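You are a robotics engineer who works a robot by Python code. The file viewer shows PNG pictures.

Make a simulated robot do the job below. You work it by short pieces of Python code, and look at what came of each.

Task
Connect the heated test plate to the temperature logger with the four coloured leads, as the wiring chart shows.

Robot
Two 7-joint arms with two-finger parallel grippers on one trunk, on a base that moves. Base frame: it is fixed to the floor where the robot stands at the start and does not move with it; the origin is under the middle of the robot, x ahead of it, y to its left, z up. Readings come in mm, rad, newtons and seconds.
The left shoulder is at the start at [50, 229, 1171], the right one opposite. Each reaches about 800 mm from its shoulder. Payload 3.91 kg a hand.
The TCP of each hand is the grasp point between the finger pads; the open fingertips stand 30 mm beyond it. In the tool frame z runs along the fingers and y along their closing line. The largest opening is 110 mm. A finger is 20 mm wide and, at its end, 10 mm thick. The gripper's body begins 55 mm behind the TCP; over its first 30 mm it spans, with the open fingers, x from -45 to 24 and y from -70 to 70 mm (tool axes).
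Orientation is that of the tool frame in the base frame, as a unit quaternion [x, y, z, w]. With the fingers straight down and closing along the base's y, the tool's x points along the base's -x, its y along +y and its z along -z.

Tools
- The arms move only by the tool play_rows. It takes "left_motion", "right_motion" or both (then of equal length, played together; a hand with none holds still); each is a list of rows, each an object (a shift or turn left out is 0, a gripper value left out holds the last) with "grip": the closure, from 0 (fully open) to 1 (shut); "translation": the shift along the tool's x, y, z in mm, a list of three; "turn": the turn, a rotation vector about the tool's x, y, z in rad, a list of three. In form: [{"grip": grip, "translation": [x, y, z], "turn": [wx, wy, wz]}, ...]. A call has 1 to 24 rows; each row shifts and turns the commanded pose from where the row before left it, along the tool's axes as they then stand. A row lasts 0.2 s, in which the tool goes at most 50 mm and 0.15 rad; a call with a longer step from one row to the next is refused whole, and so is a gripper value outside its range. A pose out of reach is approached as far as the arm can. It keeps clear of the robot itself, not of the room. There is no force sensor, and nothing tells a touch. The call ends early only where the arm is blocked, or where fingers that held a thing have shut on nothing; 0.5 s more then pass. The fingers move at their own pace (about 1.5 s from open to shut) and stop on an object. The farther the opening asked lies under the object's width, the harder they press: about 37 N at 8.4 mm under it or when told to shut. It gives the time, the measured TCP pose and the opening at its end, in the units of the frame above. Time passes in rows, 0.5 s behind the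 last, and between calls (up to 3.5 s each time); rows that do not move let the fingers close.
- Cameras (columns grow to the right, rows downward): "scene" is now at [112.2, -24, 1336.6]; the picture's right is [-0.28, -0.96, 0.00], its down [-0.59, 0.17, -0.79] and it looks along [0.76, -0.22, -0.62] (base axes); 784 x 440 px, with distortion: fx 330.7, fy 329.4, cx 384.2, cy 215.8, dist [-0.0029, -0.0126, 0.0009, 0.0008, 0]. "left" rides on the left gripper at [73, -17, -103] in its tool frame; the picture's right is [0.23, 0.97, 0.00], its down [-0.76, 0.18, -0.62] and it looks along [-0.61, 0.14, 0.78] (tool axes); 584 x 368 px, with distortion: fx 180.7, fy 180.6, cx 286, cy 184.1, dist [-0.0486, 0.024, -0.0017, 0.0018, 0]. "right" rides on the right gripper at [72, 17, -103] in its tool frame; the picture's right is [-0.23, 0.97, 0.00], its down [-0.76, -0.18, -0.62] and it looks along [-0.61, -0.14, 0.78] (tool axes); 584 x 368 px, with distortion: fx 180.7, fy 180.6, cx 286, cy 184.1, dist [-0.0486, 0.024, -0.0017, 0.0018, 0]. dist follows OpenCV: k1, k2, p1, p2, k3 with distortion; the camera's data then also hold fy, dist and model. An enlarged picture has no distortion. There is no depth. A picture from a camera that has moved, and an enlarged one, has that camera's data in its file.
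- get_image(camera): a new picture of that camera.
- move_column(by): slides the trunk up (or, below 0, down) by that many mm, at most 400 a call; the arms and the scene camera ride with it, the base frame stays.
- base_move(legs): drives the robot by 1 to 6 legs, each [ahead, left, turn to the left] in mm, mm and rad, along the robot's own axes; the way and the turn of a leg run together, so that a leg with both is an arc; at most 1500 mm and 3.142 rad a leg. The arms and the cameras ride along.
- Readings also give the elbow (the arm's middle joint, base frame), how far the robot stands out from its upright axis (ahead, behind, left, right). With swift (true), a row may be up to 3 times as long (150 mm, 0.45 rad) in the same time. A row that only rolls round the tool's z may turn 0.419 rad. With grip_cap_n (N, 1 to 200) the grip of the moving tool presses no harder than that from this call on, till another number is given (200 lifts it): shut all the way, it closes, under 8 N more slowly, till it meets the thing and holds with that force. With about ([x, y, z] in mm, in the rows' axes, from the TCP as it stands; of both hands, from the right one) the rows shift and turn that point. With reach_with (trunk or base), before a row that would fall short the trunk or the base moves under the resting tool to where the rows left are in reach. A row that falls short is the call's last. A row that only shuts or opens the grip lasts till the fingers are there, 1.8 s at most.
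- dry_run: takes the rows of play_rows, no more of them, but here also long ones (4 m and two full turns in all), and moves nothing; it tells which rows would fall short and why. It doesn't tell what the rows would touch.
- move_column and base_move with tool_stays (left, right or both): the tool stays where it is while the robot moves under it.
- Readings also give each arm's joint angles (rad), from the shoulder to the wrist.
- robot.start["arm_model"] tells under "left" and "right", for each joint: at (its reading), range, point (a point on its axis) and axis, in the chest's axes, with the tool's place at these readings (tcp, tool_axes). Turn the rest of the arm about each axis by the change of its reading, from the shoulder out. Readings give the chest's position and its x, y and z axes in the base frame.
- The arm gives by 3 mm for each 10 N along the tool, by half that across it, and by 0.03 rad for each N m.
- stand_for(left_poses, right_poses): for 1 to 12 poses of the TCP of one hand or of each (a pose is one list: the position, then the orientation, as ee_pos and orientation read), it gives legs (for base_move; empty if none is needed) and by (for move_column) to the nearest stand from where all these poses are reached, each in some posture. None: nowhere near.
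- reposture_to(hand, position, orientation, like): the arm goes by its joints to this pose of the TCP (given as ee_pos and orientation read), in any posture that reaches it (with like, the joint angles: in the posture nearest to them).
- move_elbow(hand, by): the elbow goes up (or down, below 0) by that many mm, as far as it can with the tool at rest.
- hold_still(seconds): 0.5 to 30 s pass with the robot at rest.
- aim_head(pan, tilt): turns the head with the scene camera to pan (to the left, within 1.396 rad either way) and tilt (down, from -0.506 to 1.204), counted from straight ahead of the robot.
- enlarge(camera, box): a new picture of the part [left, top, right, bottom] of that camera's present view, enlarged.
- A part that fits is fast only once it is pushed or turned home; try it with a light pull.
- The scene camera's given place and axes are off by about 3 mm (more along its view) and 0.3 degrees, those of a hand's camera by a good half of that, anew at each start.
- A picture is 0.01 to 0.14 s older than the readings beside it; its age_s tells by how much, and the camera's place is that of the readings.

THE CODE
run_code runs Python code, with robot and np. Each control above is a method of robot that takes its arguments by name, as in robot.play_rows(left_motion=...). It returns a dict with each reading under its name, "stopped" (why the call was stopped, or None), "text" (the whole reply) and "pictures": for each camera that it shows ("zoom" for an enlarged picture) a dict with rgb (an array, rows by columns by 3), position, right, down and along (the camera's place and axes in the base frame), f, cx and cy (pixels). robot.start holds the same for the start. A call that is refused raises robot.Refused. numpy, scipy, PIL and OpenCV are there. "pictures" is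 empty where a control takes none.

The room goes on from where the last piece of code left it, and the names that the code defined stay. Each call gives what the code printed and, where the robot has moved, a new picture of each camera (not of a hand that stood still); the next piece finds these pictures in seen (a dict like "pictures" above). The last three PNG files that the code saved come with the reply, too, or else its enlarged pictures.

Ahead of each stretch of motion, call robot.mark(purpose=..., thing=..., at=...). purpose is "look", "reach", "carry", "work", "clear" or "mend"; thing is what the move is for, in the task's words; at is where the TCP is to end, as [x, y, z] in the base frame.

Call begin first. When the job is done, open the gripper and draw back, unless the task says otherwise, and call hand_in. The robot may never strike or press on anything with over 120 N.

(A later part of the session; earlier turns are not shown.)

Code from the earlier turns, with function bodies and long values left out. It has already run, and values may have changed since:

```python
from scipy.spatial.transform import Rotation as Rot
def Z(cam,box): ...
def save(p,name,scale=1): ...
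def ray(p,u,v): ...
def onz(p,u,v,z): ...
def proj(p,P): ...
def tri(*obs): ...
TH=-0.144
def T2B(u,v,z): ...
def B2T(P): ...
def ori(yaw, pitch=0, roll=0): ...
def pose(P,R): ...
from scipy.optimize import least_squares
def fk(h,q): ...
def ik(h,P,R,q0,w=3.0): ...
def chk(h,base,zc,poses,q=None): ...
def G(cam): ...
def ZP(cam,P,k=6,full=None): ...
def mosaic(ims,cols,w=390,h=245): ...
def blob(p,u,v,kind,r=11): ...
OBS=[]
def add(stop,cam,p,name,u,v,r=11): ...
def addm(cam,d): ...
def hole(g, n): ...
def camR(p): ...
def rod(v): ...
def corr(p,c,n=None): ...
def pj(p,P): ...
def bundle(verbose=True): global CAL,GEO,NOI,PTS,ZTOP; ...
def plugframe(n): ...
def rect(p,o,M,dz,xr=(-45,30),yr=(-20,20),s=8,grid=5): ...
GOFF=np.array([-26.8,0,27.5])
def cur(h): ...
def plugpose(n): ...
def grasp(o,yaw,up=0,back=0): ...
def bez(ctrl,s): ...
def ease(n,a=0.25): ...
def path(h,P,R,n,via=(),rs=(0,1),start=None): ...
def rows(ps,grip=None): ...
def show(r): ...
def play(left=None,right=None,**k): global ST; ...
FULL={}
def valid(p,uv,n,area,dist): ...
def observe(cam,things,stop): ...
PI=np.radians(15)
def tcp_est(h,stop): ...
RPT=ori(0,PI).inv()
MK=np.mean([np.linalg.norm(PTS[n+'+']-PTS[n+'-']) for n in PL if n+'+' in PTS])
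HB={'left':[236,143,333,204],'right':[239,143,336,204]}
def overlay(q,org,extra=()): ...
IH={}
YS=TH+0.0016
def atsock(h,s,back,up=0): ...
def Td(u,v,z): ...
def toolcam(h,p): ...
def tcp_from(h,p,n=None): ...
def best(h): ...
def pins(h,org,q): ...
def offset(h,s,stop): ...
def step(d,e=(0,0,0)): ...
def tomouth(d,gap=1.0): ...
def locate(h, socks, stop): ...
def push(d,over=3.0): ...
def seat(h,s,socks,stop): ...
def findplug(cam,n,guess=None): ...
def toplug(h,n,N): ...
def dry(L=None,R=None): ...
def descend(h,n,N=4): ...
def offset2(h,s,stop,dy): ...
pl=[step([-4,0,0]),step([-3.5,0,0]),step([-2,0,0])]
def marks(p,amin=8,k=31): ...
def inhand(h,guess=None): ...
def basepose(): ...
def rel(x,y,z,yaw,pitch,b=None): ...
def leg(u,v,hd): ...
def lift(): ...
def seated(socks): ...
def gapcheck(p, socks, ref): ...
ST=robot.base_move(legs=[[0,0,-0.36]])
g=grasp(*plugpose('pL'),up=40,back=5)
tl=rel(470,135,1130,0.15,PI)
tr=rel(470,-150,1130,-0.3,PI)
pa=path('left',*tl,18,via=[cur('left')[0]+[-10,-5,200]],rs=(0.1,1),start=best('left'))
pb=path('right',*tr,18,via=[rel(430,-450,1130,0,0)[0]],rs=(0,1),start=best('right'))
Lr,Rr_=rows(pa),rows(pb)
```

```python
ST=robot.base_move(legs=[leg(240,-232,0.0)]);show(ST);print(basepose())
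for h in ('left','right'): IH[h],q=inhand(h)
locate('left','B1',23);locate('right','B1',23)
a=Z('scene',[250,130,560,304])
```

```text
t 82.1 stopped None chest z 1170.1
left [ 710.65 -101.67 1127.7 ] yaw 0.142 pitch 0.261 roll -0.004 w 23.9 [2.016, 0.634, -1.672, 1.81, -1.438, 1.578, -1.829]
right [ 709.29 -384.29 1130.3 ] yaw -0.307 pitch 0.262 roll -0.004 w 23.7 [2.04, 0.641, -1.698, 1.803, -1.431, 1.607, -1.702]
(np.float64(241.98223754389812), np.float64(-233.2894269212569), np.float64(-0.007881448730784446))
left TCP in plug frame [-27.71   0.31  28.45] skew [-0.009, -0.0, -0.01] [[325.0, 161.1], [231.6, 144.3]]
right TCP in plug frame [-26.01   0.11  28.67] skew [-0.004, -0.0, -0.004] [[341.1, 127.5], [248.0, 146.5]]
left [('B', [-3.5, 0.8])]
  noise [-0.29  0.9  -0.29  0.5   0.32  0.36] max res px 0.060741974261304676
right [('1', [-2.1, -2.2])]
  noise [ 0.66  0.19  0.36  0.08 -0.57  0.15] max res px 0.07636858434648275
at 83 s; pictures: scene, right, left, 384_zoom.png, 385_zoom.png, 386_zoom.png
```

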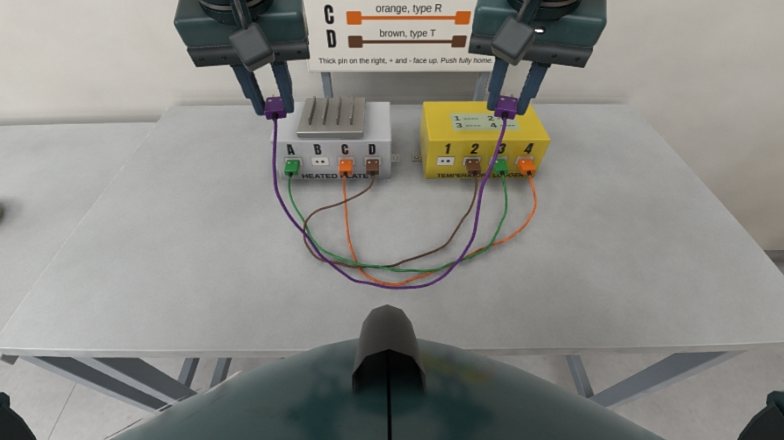

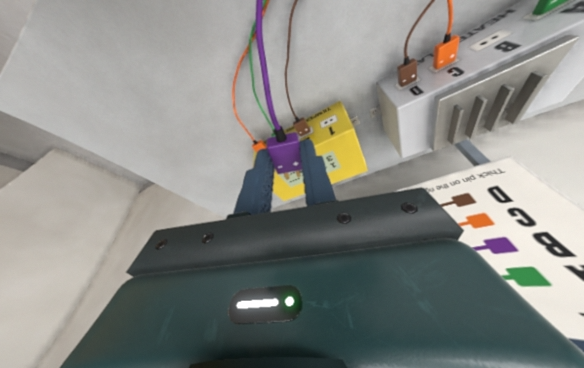

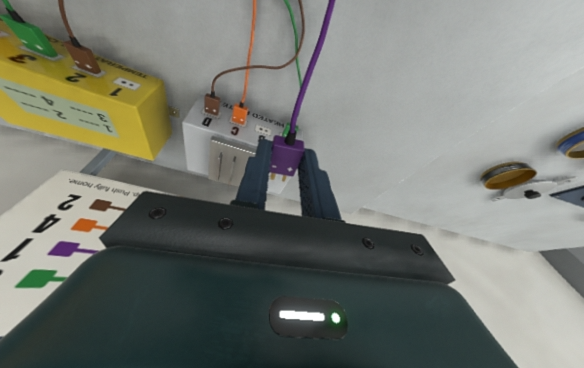

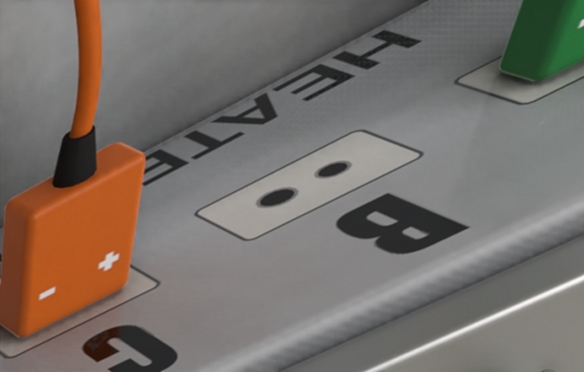

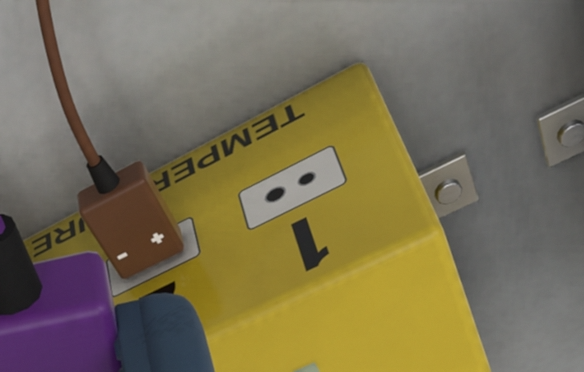

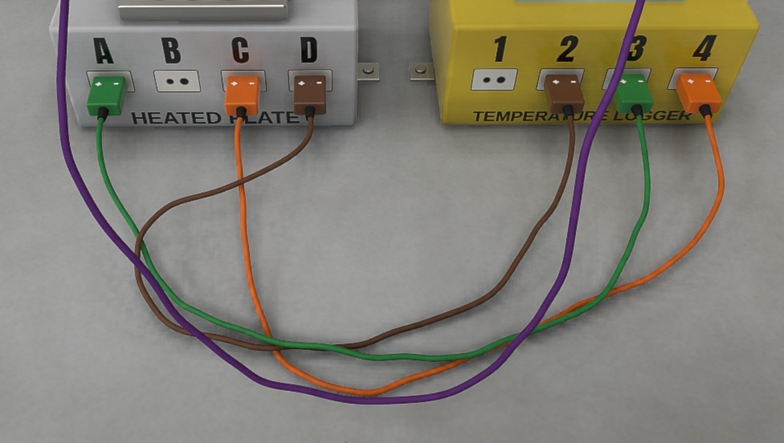

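```python
tl=atsock('left','B',25);tr=atsock('right','1',25)
Lr=rows(path('left',*tl,12,via=[tl[0]+Td(-40,0,15)],rs=(0,0.8),start=tcp_from('left',FULL[23,'left'],NOI[23,'left'])))
Rr_=rows(path('right',*tr,12,via=[tr[0]+Td(-40,0,15)],rs=(0,0.8),start=tcp_from('right',FULL[23,'right'],NOI[23,'right'])))
Rs=Rot.from_euler('z',YS)
def locate2(h,socks,plugs,stop,own=None):
    n0=len(OBS);observe(h,list(socks),stop);ob=[(p,hole(GEO,m),uv,0.25) for _,_,p,m,uv in OBS[n0:]]
    fc=corr(FULL[stop,h],CAL[h])
    if own:
        p=Z(h,HB[h]);pc=corr(p,CAL[h]);m=own+('n' if h=='left' else 'k');uv=pj(pc,hole(GEO,m));b=blob(p,*uv,'d',r=27);b=blob(p,*b[0],'d',r=24);print('  own',m,b[0]-uv,b[1]);ob.append((p,hole(GEO,m),b[0],0.25))
    for s in plugs:
        Ps=[hole(GEO,s)+Rs.apply([-10.42,-0.33+y,6.4]) for y in (MK/2,-MK/2)];p=ZP(h,np.mean(Ps,0),full=fc)
        if p is None: continue
        pc=corr(p,CAL[h]);cs=[c for c,_ in marks(p,40)];ok=[]
        for P in Ps:
            uv=pj(pc,P)
            if not cs: continue
            c=min(cs,key=lambda c:np.linalg.norm(c-uv))
            if np.linalg.norm(c-uv)<25: ok.append((p,P,blob(p,*c,'w',r=26)[0],1.0,uv))
        if len(ok)==2 and np.linalg.norm((ok[0][2]-ok[0][4])-(ok[1][2]-ok[1][4]))<4: ob+=[o[:4] for o in ok];print('  plug',s,(ok[0][2]-ok[0][4]).round(1))
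    def f(n): return np.r_[np.concatenate([(pj(corr(p,CAL[h],n),P)-uv)/sg for p,P,uv,sg in ob]),n/[.7,.7,.7,.001,.001,.001]]
    s=least_squares(f,np.zeros(6),x_scale=[1,1,1,.001,.001,.001],loss='soft_l1',f_scale=2);NOI[stop,h]=s.x
    print('  noise',s.x*[1,1,1,1e3,1e3,1e3],'max res sigma',np.abs(s.fun[:-6]).max())
if dry(Lr,Rr_):
    play(Lr,Rr_)
    locate2('left','1','ACD',24,'B');locate2('right','','234',24,'1')
    dl,el,a=offset('left','B',24);dr,er,b=offset('right','1',24)
    save(mosaic([a,b],2,584,368),'m.png')
```

```text
max turn 0.041 shift 24.3
every row is in reach
t 85.6 stopped None chest z 1169.8
left [ 804.28 -108.41  928.3 ] yaw 0.004 pitch 0.259 roll 0.004 w 23.9 [1.627, 0.489, -1.843, 1.484, -1.733, 1.199, -2.08]
right [ 807.06 -358.9   929.1 ] yaw 0.001 pitch 0.264 roll -0.005 w 23.7 [1.634, 0.464, -1.85, 1.454, -1.721, 1.187, -2.107]
left []
  own Bn [-3.84  1.11] 565
  plug C [-5.6  0.5]
  plug D [-3.7  1.3]
  noise [-0.26  0.68 -0.11  0.17  0.06 -0.37] max res sigma 1.4753996058223038
right []
  own 1k [-1.41  1.52] 807
  plug 3 [-3.2  2.2]
  plug 4 [-4.3  1.6]
  noise [ 0.42  0.09 -0.56  0.25  0.    0.19] max res sigma 0.7902904637756478
left TCP in plug frame [-27.68   0.31  28.42] skew [-0.01, -0.0, -0.011] [[325.1, 161.1], [231.6, 144.3]]
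left pins xtip,dy,width [[15.3, 0.39, 2.84], [16.0, 0.48, 3.23]]
left B hole - tip [ 8.92 -1.39  2.07] rot mrad [ 4.   -0.61  2.19]
right TCP in plug frame [-25.97   0.11  28.64] skew [-0.003, -0.0, -0.004] [[341.0, 127.5], [247.9, 146.4]]
right pins xtip,dy,width [[15.4, 0.32, 3.24], [15.9, 0.17, 3.51]]
right 1 hole - tip [ 9.19  1.15 -0.38] rot mrad [-3.83 -3.11 -1.65]
at 86 s; pictures: scene, right, left, m.png
```

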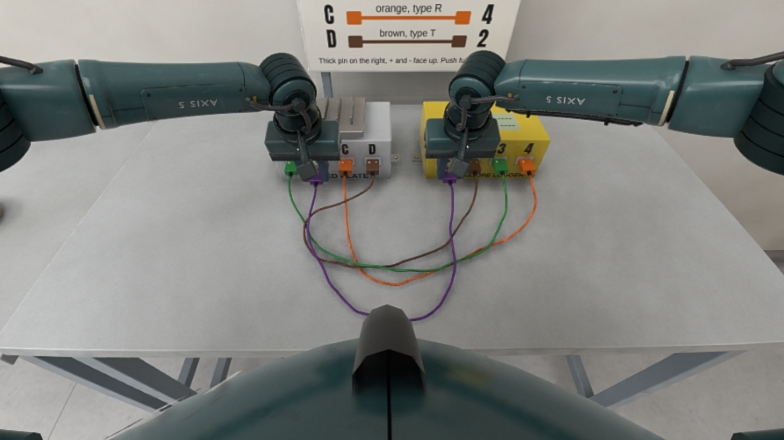

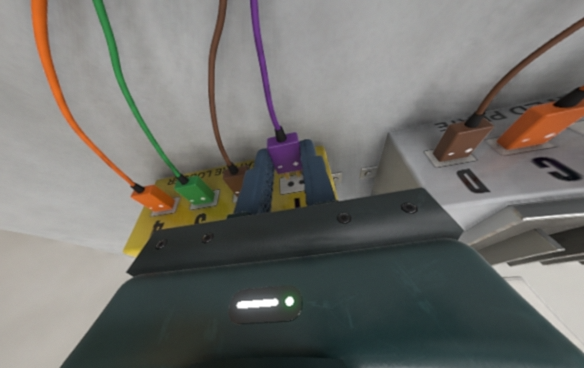

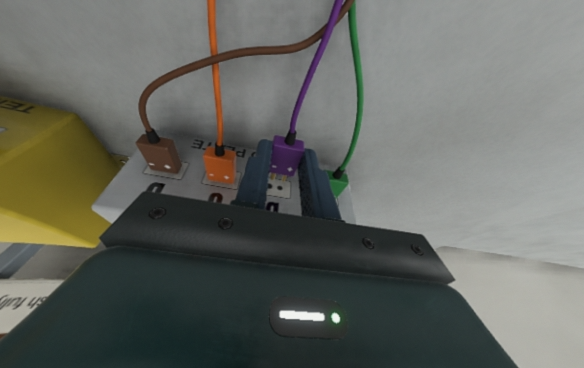

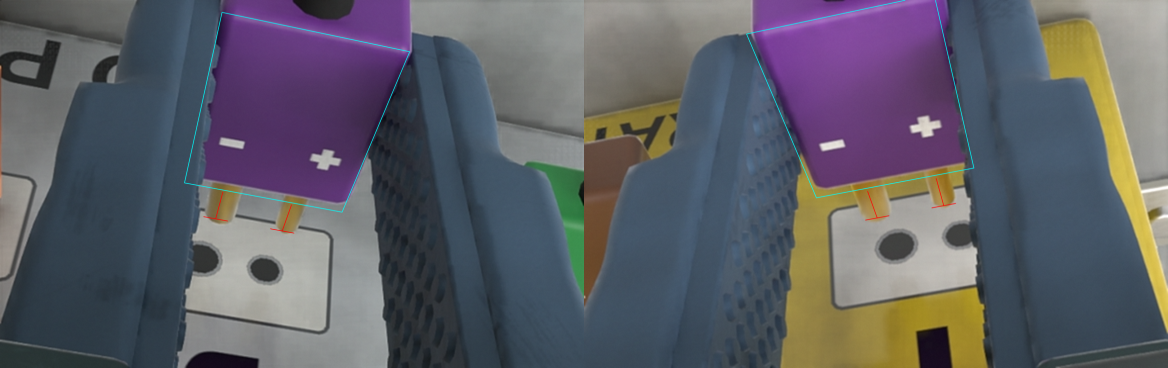

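```python
robot.mark(purpose='work',thing='push purple plugs into plate B and logger 1',at=atsock('left','B',0)[0].tolist())
play(tomouth(dl,1.5),tomouth(dr,1.5))
locate2('left','','CD',25);locate2('right','','34',25)
dl,a=offset2('left','B',25,0.44);dr,b=offset2('right','1',25,0.25)
save(mosaic([a,b],2,584,368),'m.png')
```

```text
t 86.5 stopped None chest z 1169.8
left [ 810.82 -110.99  929.7 ] yaw 0.004 pitch 0.259 roll 0.004 w 23.9 [1.627, 0.473, -1.836, 1.449, -1.723, 1.203, -2.1]
right [ 816.91 -357.17  926.5 ] yaw 0.001 pitch 0.264 roll -0.005 w 23.7 [1.625, 0.443, -1.847, 1.408, -1.712, 1.183, -2.131]
left []
  plug C [-3.  -0.3]
  plug D [-3.8 -0.6]
  noise [ 0.1   0.38 -0.16  0.14  0.01  0.07] max res sigma 0.7291826817740059
right []
  plug 3 [ 0.8 -4.4]
  plug 4 [-0.1 -4.4]
  noise [ 0.44 -0.46  0.4  -0.24 -0.17  0.25] max res sigma 0.6527199460234101
left TCP in plug frame [-27.71   0.31  28.45] skew [-0.01, -0.0, -0.011] [[325.1, 161.1], [231.6, 144.3]]
left B hole - tip [ 2.99  0.18 -0.99]
right TCP in plug frame [-25.97   0.12  28.63] skew [-0.003, -0.0, -0.003] [[341.0, 127.6], [247.9, 146.4]]
right 1 hole - tip [ 1.96 -0.6   0.64]
at 86 s; pictures: scene, right, left, m.png
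```

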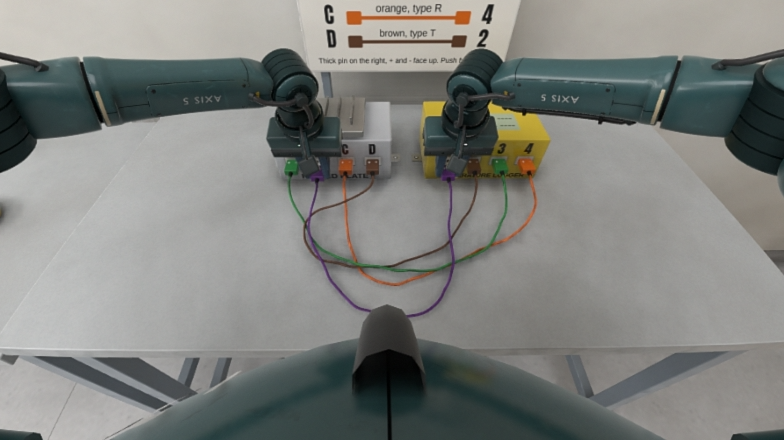

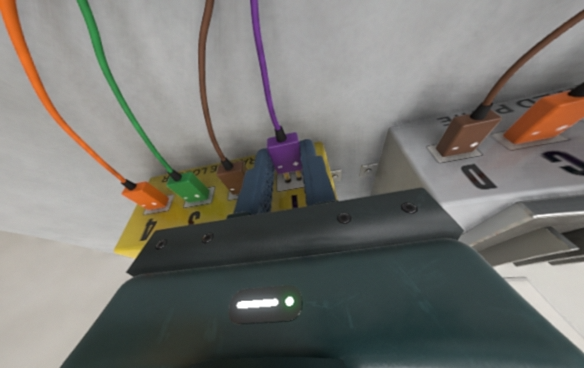

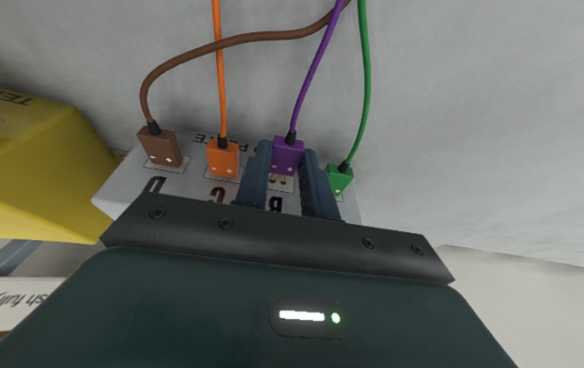

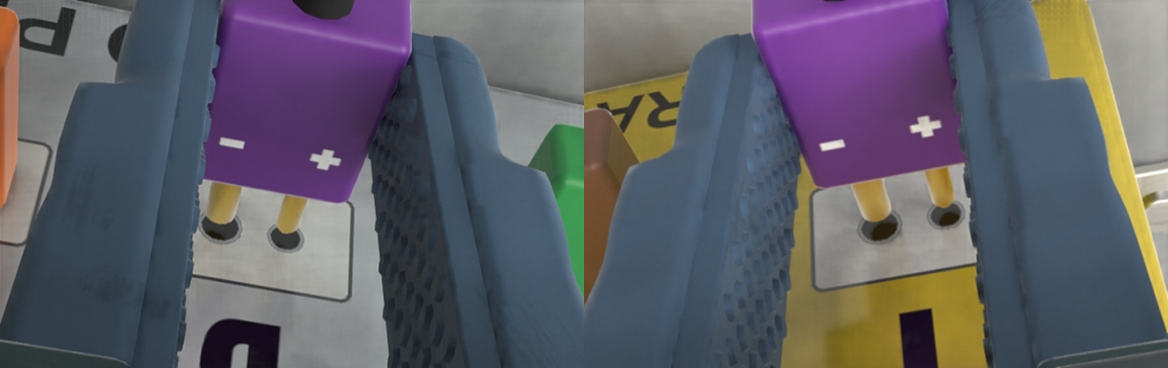

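```python
play(push(np.array([2.3,0.1,-0.5]),8),push(np.array([1.9,-0.3,0.45]),8))
def seat2(h,s,plugs,stop):
    locate2(h,'',plugs,stop);IH[h],q=inhand(h)
    P,R=tcp_from(h,FULL[stop,h],NOI[stop,h]);o=P+R.apply(IH[h]+RPT.apply([0,0.35,0]))
    d=Rs.inv().apply(hole(GEO,s)-o);print(h,s,'GAP face',d,'rot mrad',(Rs.inv()*R*RPT).as_rotvec()*1e3);return d,q['rgb']
gl_,a=seat2('left','B','ACD',26);gr_,b=seat2('right','1','34',26)
save(mosaic([a,b],2,584,368),'m.png')
```

```text
t 88.0 stopped None chest z 1170.0
left [ 830.39 -111.49  929.4 ] yaw 0.006 pitch 0.243 roll 0.007 w 23.9 [1.607, 0.421, -1.82, 1.312, -1.679, 1.213, -2.192]
right [ 833.56 -357.68  929.  ] yaw 0.002 pitch 0.248 roll -0.009 w 23.7 [1.607, 0.393, -1.829, 1.279, -1.672, 1.199, -2.218]
left []
  plug A [-1.9 -1.3]
  plug C [-2.9 -2.3]
  plug D [-1.4 -1.8]
  noise [-0.07  0.42  0.23 -0.36  0.02 -0.2 ] max res sigma 1.2598242984890646
left TCP in plug frame [-27.72   0.3   28.46] skew [-0.01, -0.0, -0.011] [[325.1, 161.0], [231.6, 144.2]]
left B GAP face [-0.48 -0.06 -0.3 ] rot mrad [ 7.74 17.84  4.31]
right []
  plug 3 [-12.5   8.6]
  plug 4 [-13.9   8.3]
  noise [ 0.53  1.17 -1.66  0.48  0.1   0.47] max res sigma 0.644891715321279
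right TCP in plug frame [-26.16   0.16  28.82] skew [-0.003, -0.0, -0.004] [[340.8, 127.5], [247.9, 146.4]]
right 1 GAP face [-0.91 -0.02  0.23] rot mrad [-8.81 13.92 -3.21]
at 88 s; pictures: scene, right, left, m.png
```

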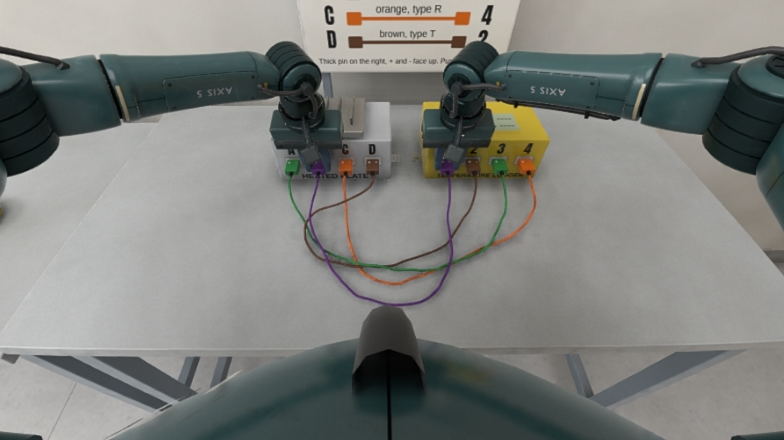

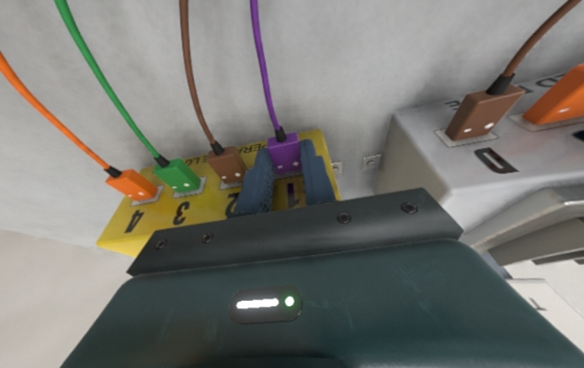

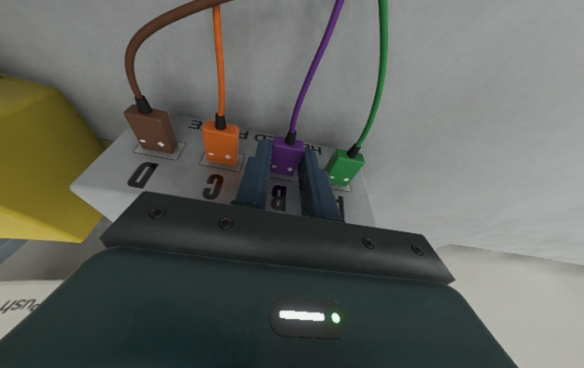

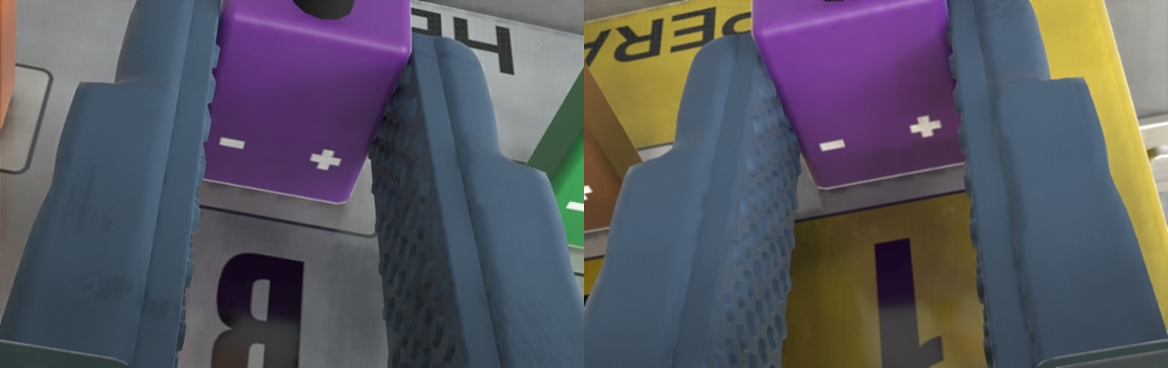

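```python
robot.mark(purpose='work',thing='light pull on the purple plugs',at=cur('left')[0].tolist())
play(pl,pl)
gl_,a=seat2('left','B','ACD',27);gr_,b=seat2('right','1','34',27)
tl=(T2B(690,20,1090),ori(TH+0.1,PI));tr=(T2B(690,-540,1090),ori(TH-0.1,PI))
def back():
    return rows(path('left',*tl,12,via=[cur('left')[0]+Td(-10,0,110)],rs=(0.2,1),start=best('left')),{5:0.0}),rows(path('right',*tr,12,via=[cur('right')[0]+Td(-10,0,110)],rs=(0.2,1),start=best('right')),{5:0.0})
if gl_[0]<0.3 and gr_[0]<0.2 and dry(*back()):
    robot.mark(purpose='clear',thing='purple plugs in B and 1',at=tl[0].tolist())
    play([{'grip':0.62}],[{'grip':0.62}]);play(*back())
    f=corr(G('scene'),CAL['scene'])
    for socks in ('ABCD','1234'):
        p=corr(ZP('scene',np.mean([hole(GEO,s) for s in socks],0),k=5.5,full=f),CAL['scene']);cs=[c for c,_ in marks(p,8,k=15)]
        for s in socks:
            o=hole(GEO,s);ms=[]
            for y in (MK/2,-MK/2):
                uv=pj(p,o+Rs.apply([-10.4,y,6.4]));ms.append(onz(p,*blob(p,*min(cs,key=lambda c:np.linalg.norm(c-uv)),'w',r=9)[0],o[2]+6.4))
            print(s,Rs.inv().apply(np.mean(ms,0)-o))
    a=Z('scene',[200,0,620,320])
```

```text
t 89.2 stopped None chest z 1169.7
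left [ 829.74 -110.47  929.8 ] yaw 0.006 pitch 0.263 roll 0.006 w 23.9 [1.613, 0.44, -1.826, 1.36, -1.71, 1.197, -2.155]
right [ 832.47 -357.14  928.8 ] yaw -0.001 pitch 0.268 roll -0.007 w 23.7 [1.614, 0.412, -1.834, 1.325, -1.698, 1.183, -2.182]
left []
  plug A [-5.6  0.8]
  plug C [-11.7  -1.3]
  plug D [-13.4  -1.2]
  noise [ 0.46  1.28 -0.63 -0.29  0.11  0.05] max res sigma 1.3614481072757485
left TCP in plug frame [-27.73   0.3   28.47] skew [-0.01, -0.0, -0.011] [[325.1, 161.0], [231.6, 144.2]]
left B GAP face [-0.4  -0.03 -0.15] rot mrad [ 5.27 -3.57  6.11]
right []
  plug 3 [5. 7.]
  plug 4 [5.8 5.8]
  noise [-1.12 -0.07 -0.56 -0.06  0.32 -0.13] max res sigma 0.8981357447125333
right TCP in plug frame [-26.13   0.15  28.79] skew [-0.004, -0.0, -0.004] [[340.9, 127.5], [247.9, 146.4]]
right 1 GAP face [-0.43 -0.5  -0.13] rot mrad [-4.08 -7.58 -1.66]
max turn 0.013 shift 31.9
every row is in reach
t 89.8 stopped None chest z 1170.9
left [ 827.32 -110.52  929.8 ] yaw -0.002 pitch 0.263 roll 0.003 w 41.5 [1.613, 0.442, -1.826, 1.365, -1.71, 1.196, -2.159]
right [ 830.74 -355.67  928.2 ] yaw -0.001 pitch 0.260 roll -0.005 w 41.9 [1.614, 0.408, -1.834, 1.321, -1.691, 1.189, -2.185]
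t 92.7 stopped None chest z 1170.8
left [ 689.25   20.12 1089.7 ] yaw 0.102 pitch 0.259 roll -0.005 w 109.9 [1.983, 1.038, -1.719, 2.007, -1.52, 1.545, -2.073]
right [ 689.55 -540.85 1087.9 ] yaw -0.100 pitch 0.264 roll 0.006 w 109.8 [1.988, 1.15, -1.735, 1.963, -1.532, 1.541, -2.246]
A [-10.33  -0.68   6.4 ]
B [-10.5   -0.72   6.4 ]
C [-10.46  -0.79   6.4 ]
D [-10.4   -0.56   6.4 ]
1 [-10.51  -0.24   6.4 ]
2 [-10.57  -0.43   6.4 ]
3 [-10.39  -0.51   6.4 ]
4 [-10.63  -0.43   6.4 ]
at 93 s; pictures: scene, right, left, 442_zoom.png, 443_zoom.png, 444_zoom.png
```

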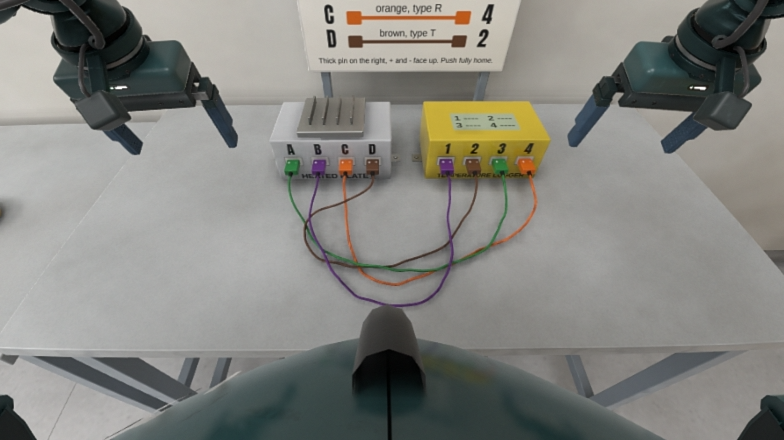

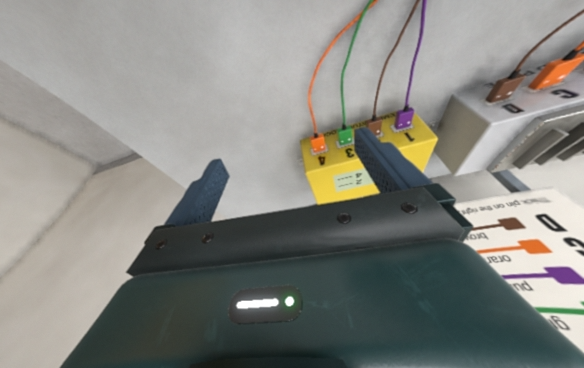

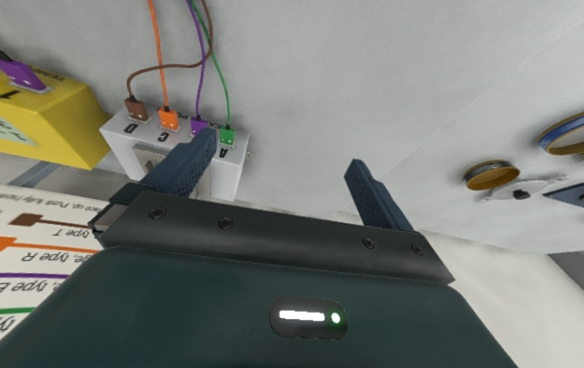

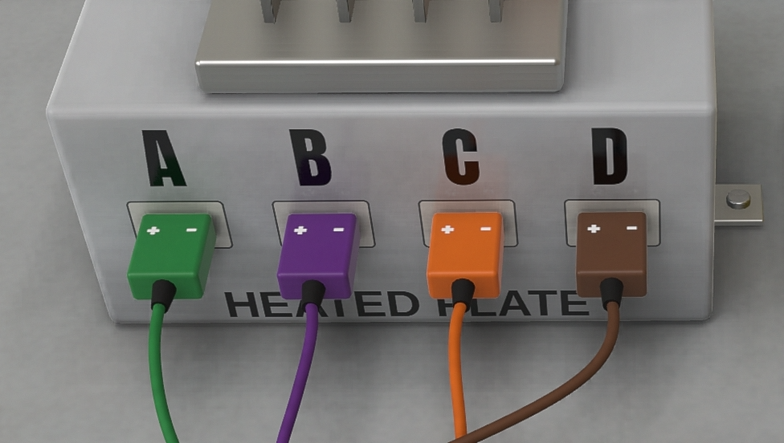

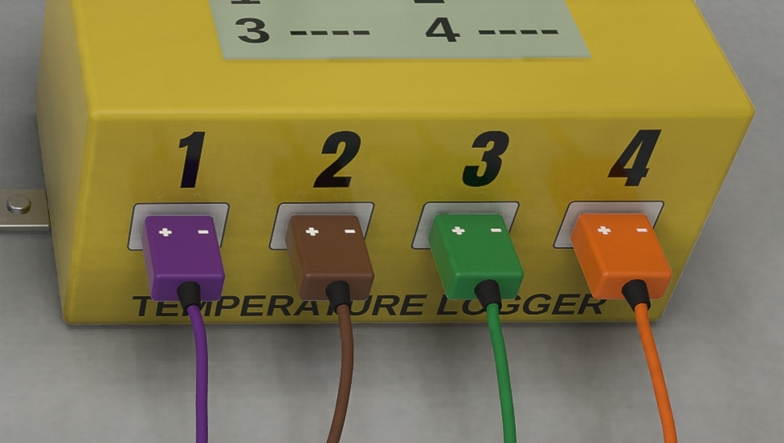

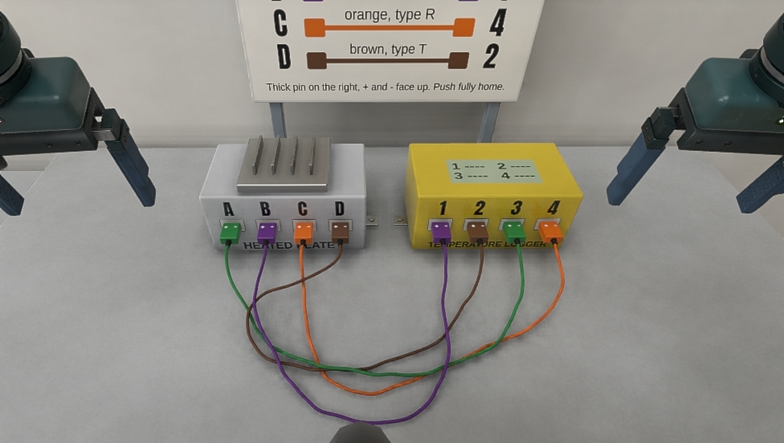

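```python
fr=corr(G('right'),CAL['right']);fl=corr(G('left'),CAL['left'])
save(mosaic([ZP('right',hole(GEO,'D'),full=fr),ZP('left',hole(GEO,'1'),full=fl),ZP('right',hole(GEO,'4'),full=fr),ZP('left',hole(GEO,'C'),full=fl)],2,584,368),'m.png')
```

```text
at 93 s; pictures: m.png
```

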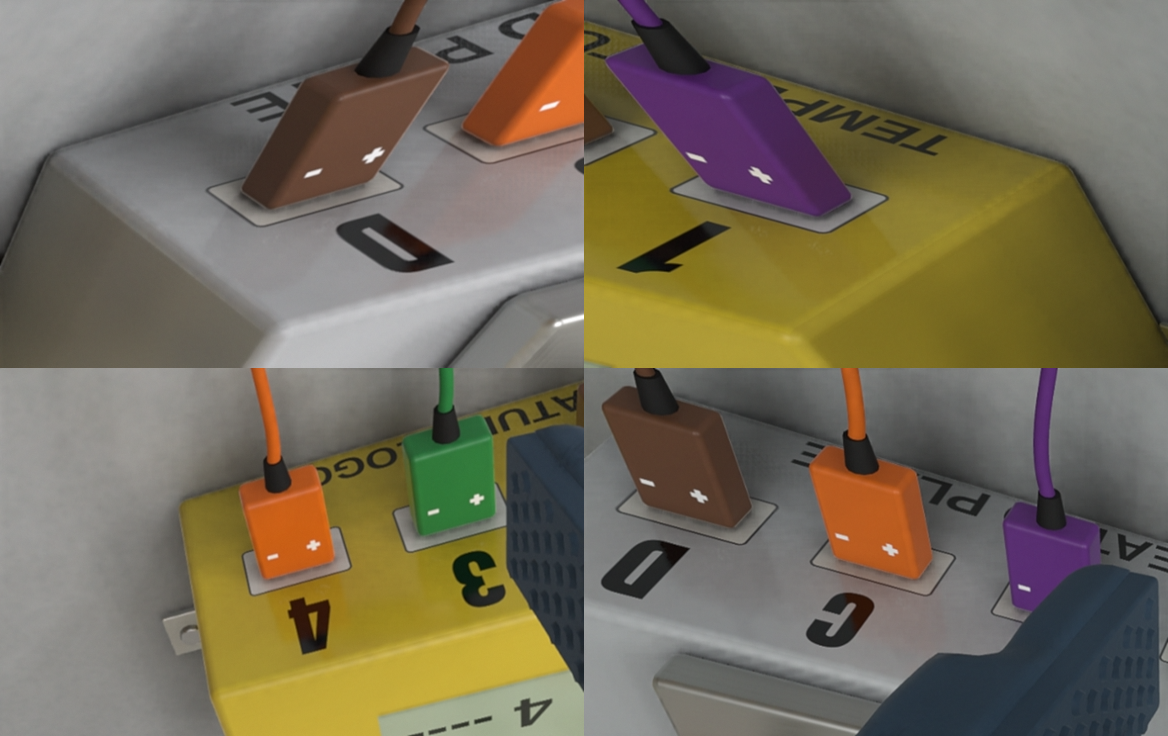

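Request:
hand_in()

```text
Handed in.
```

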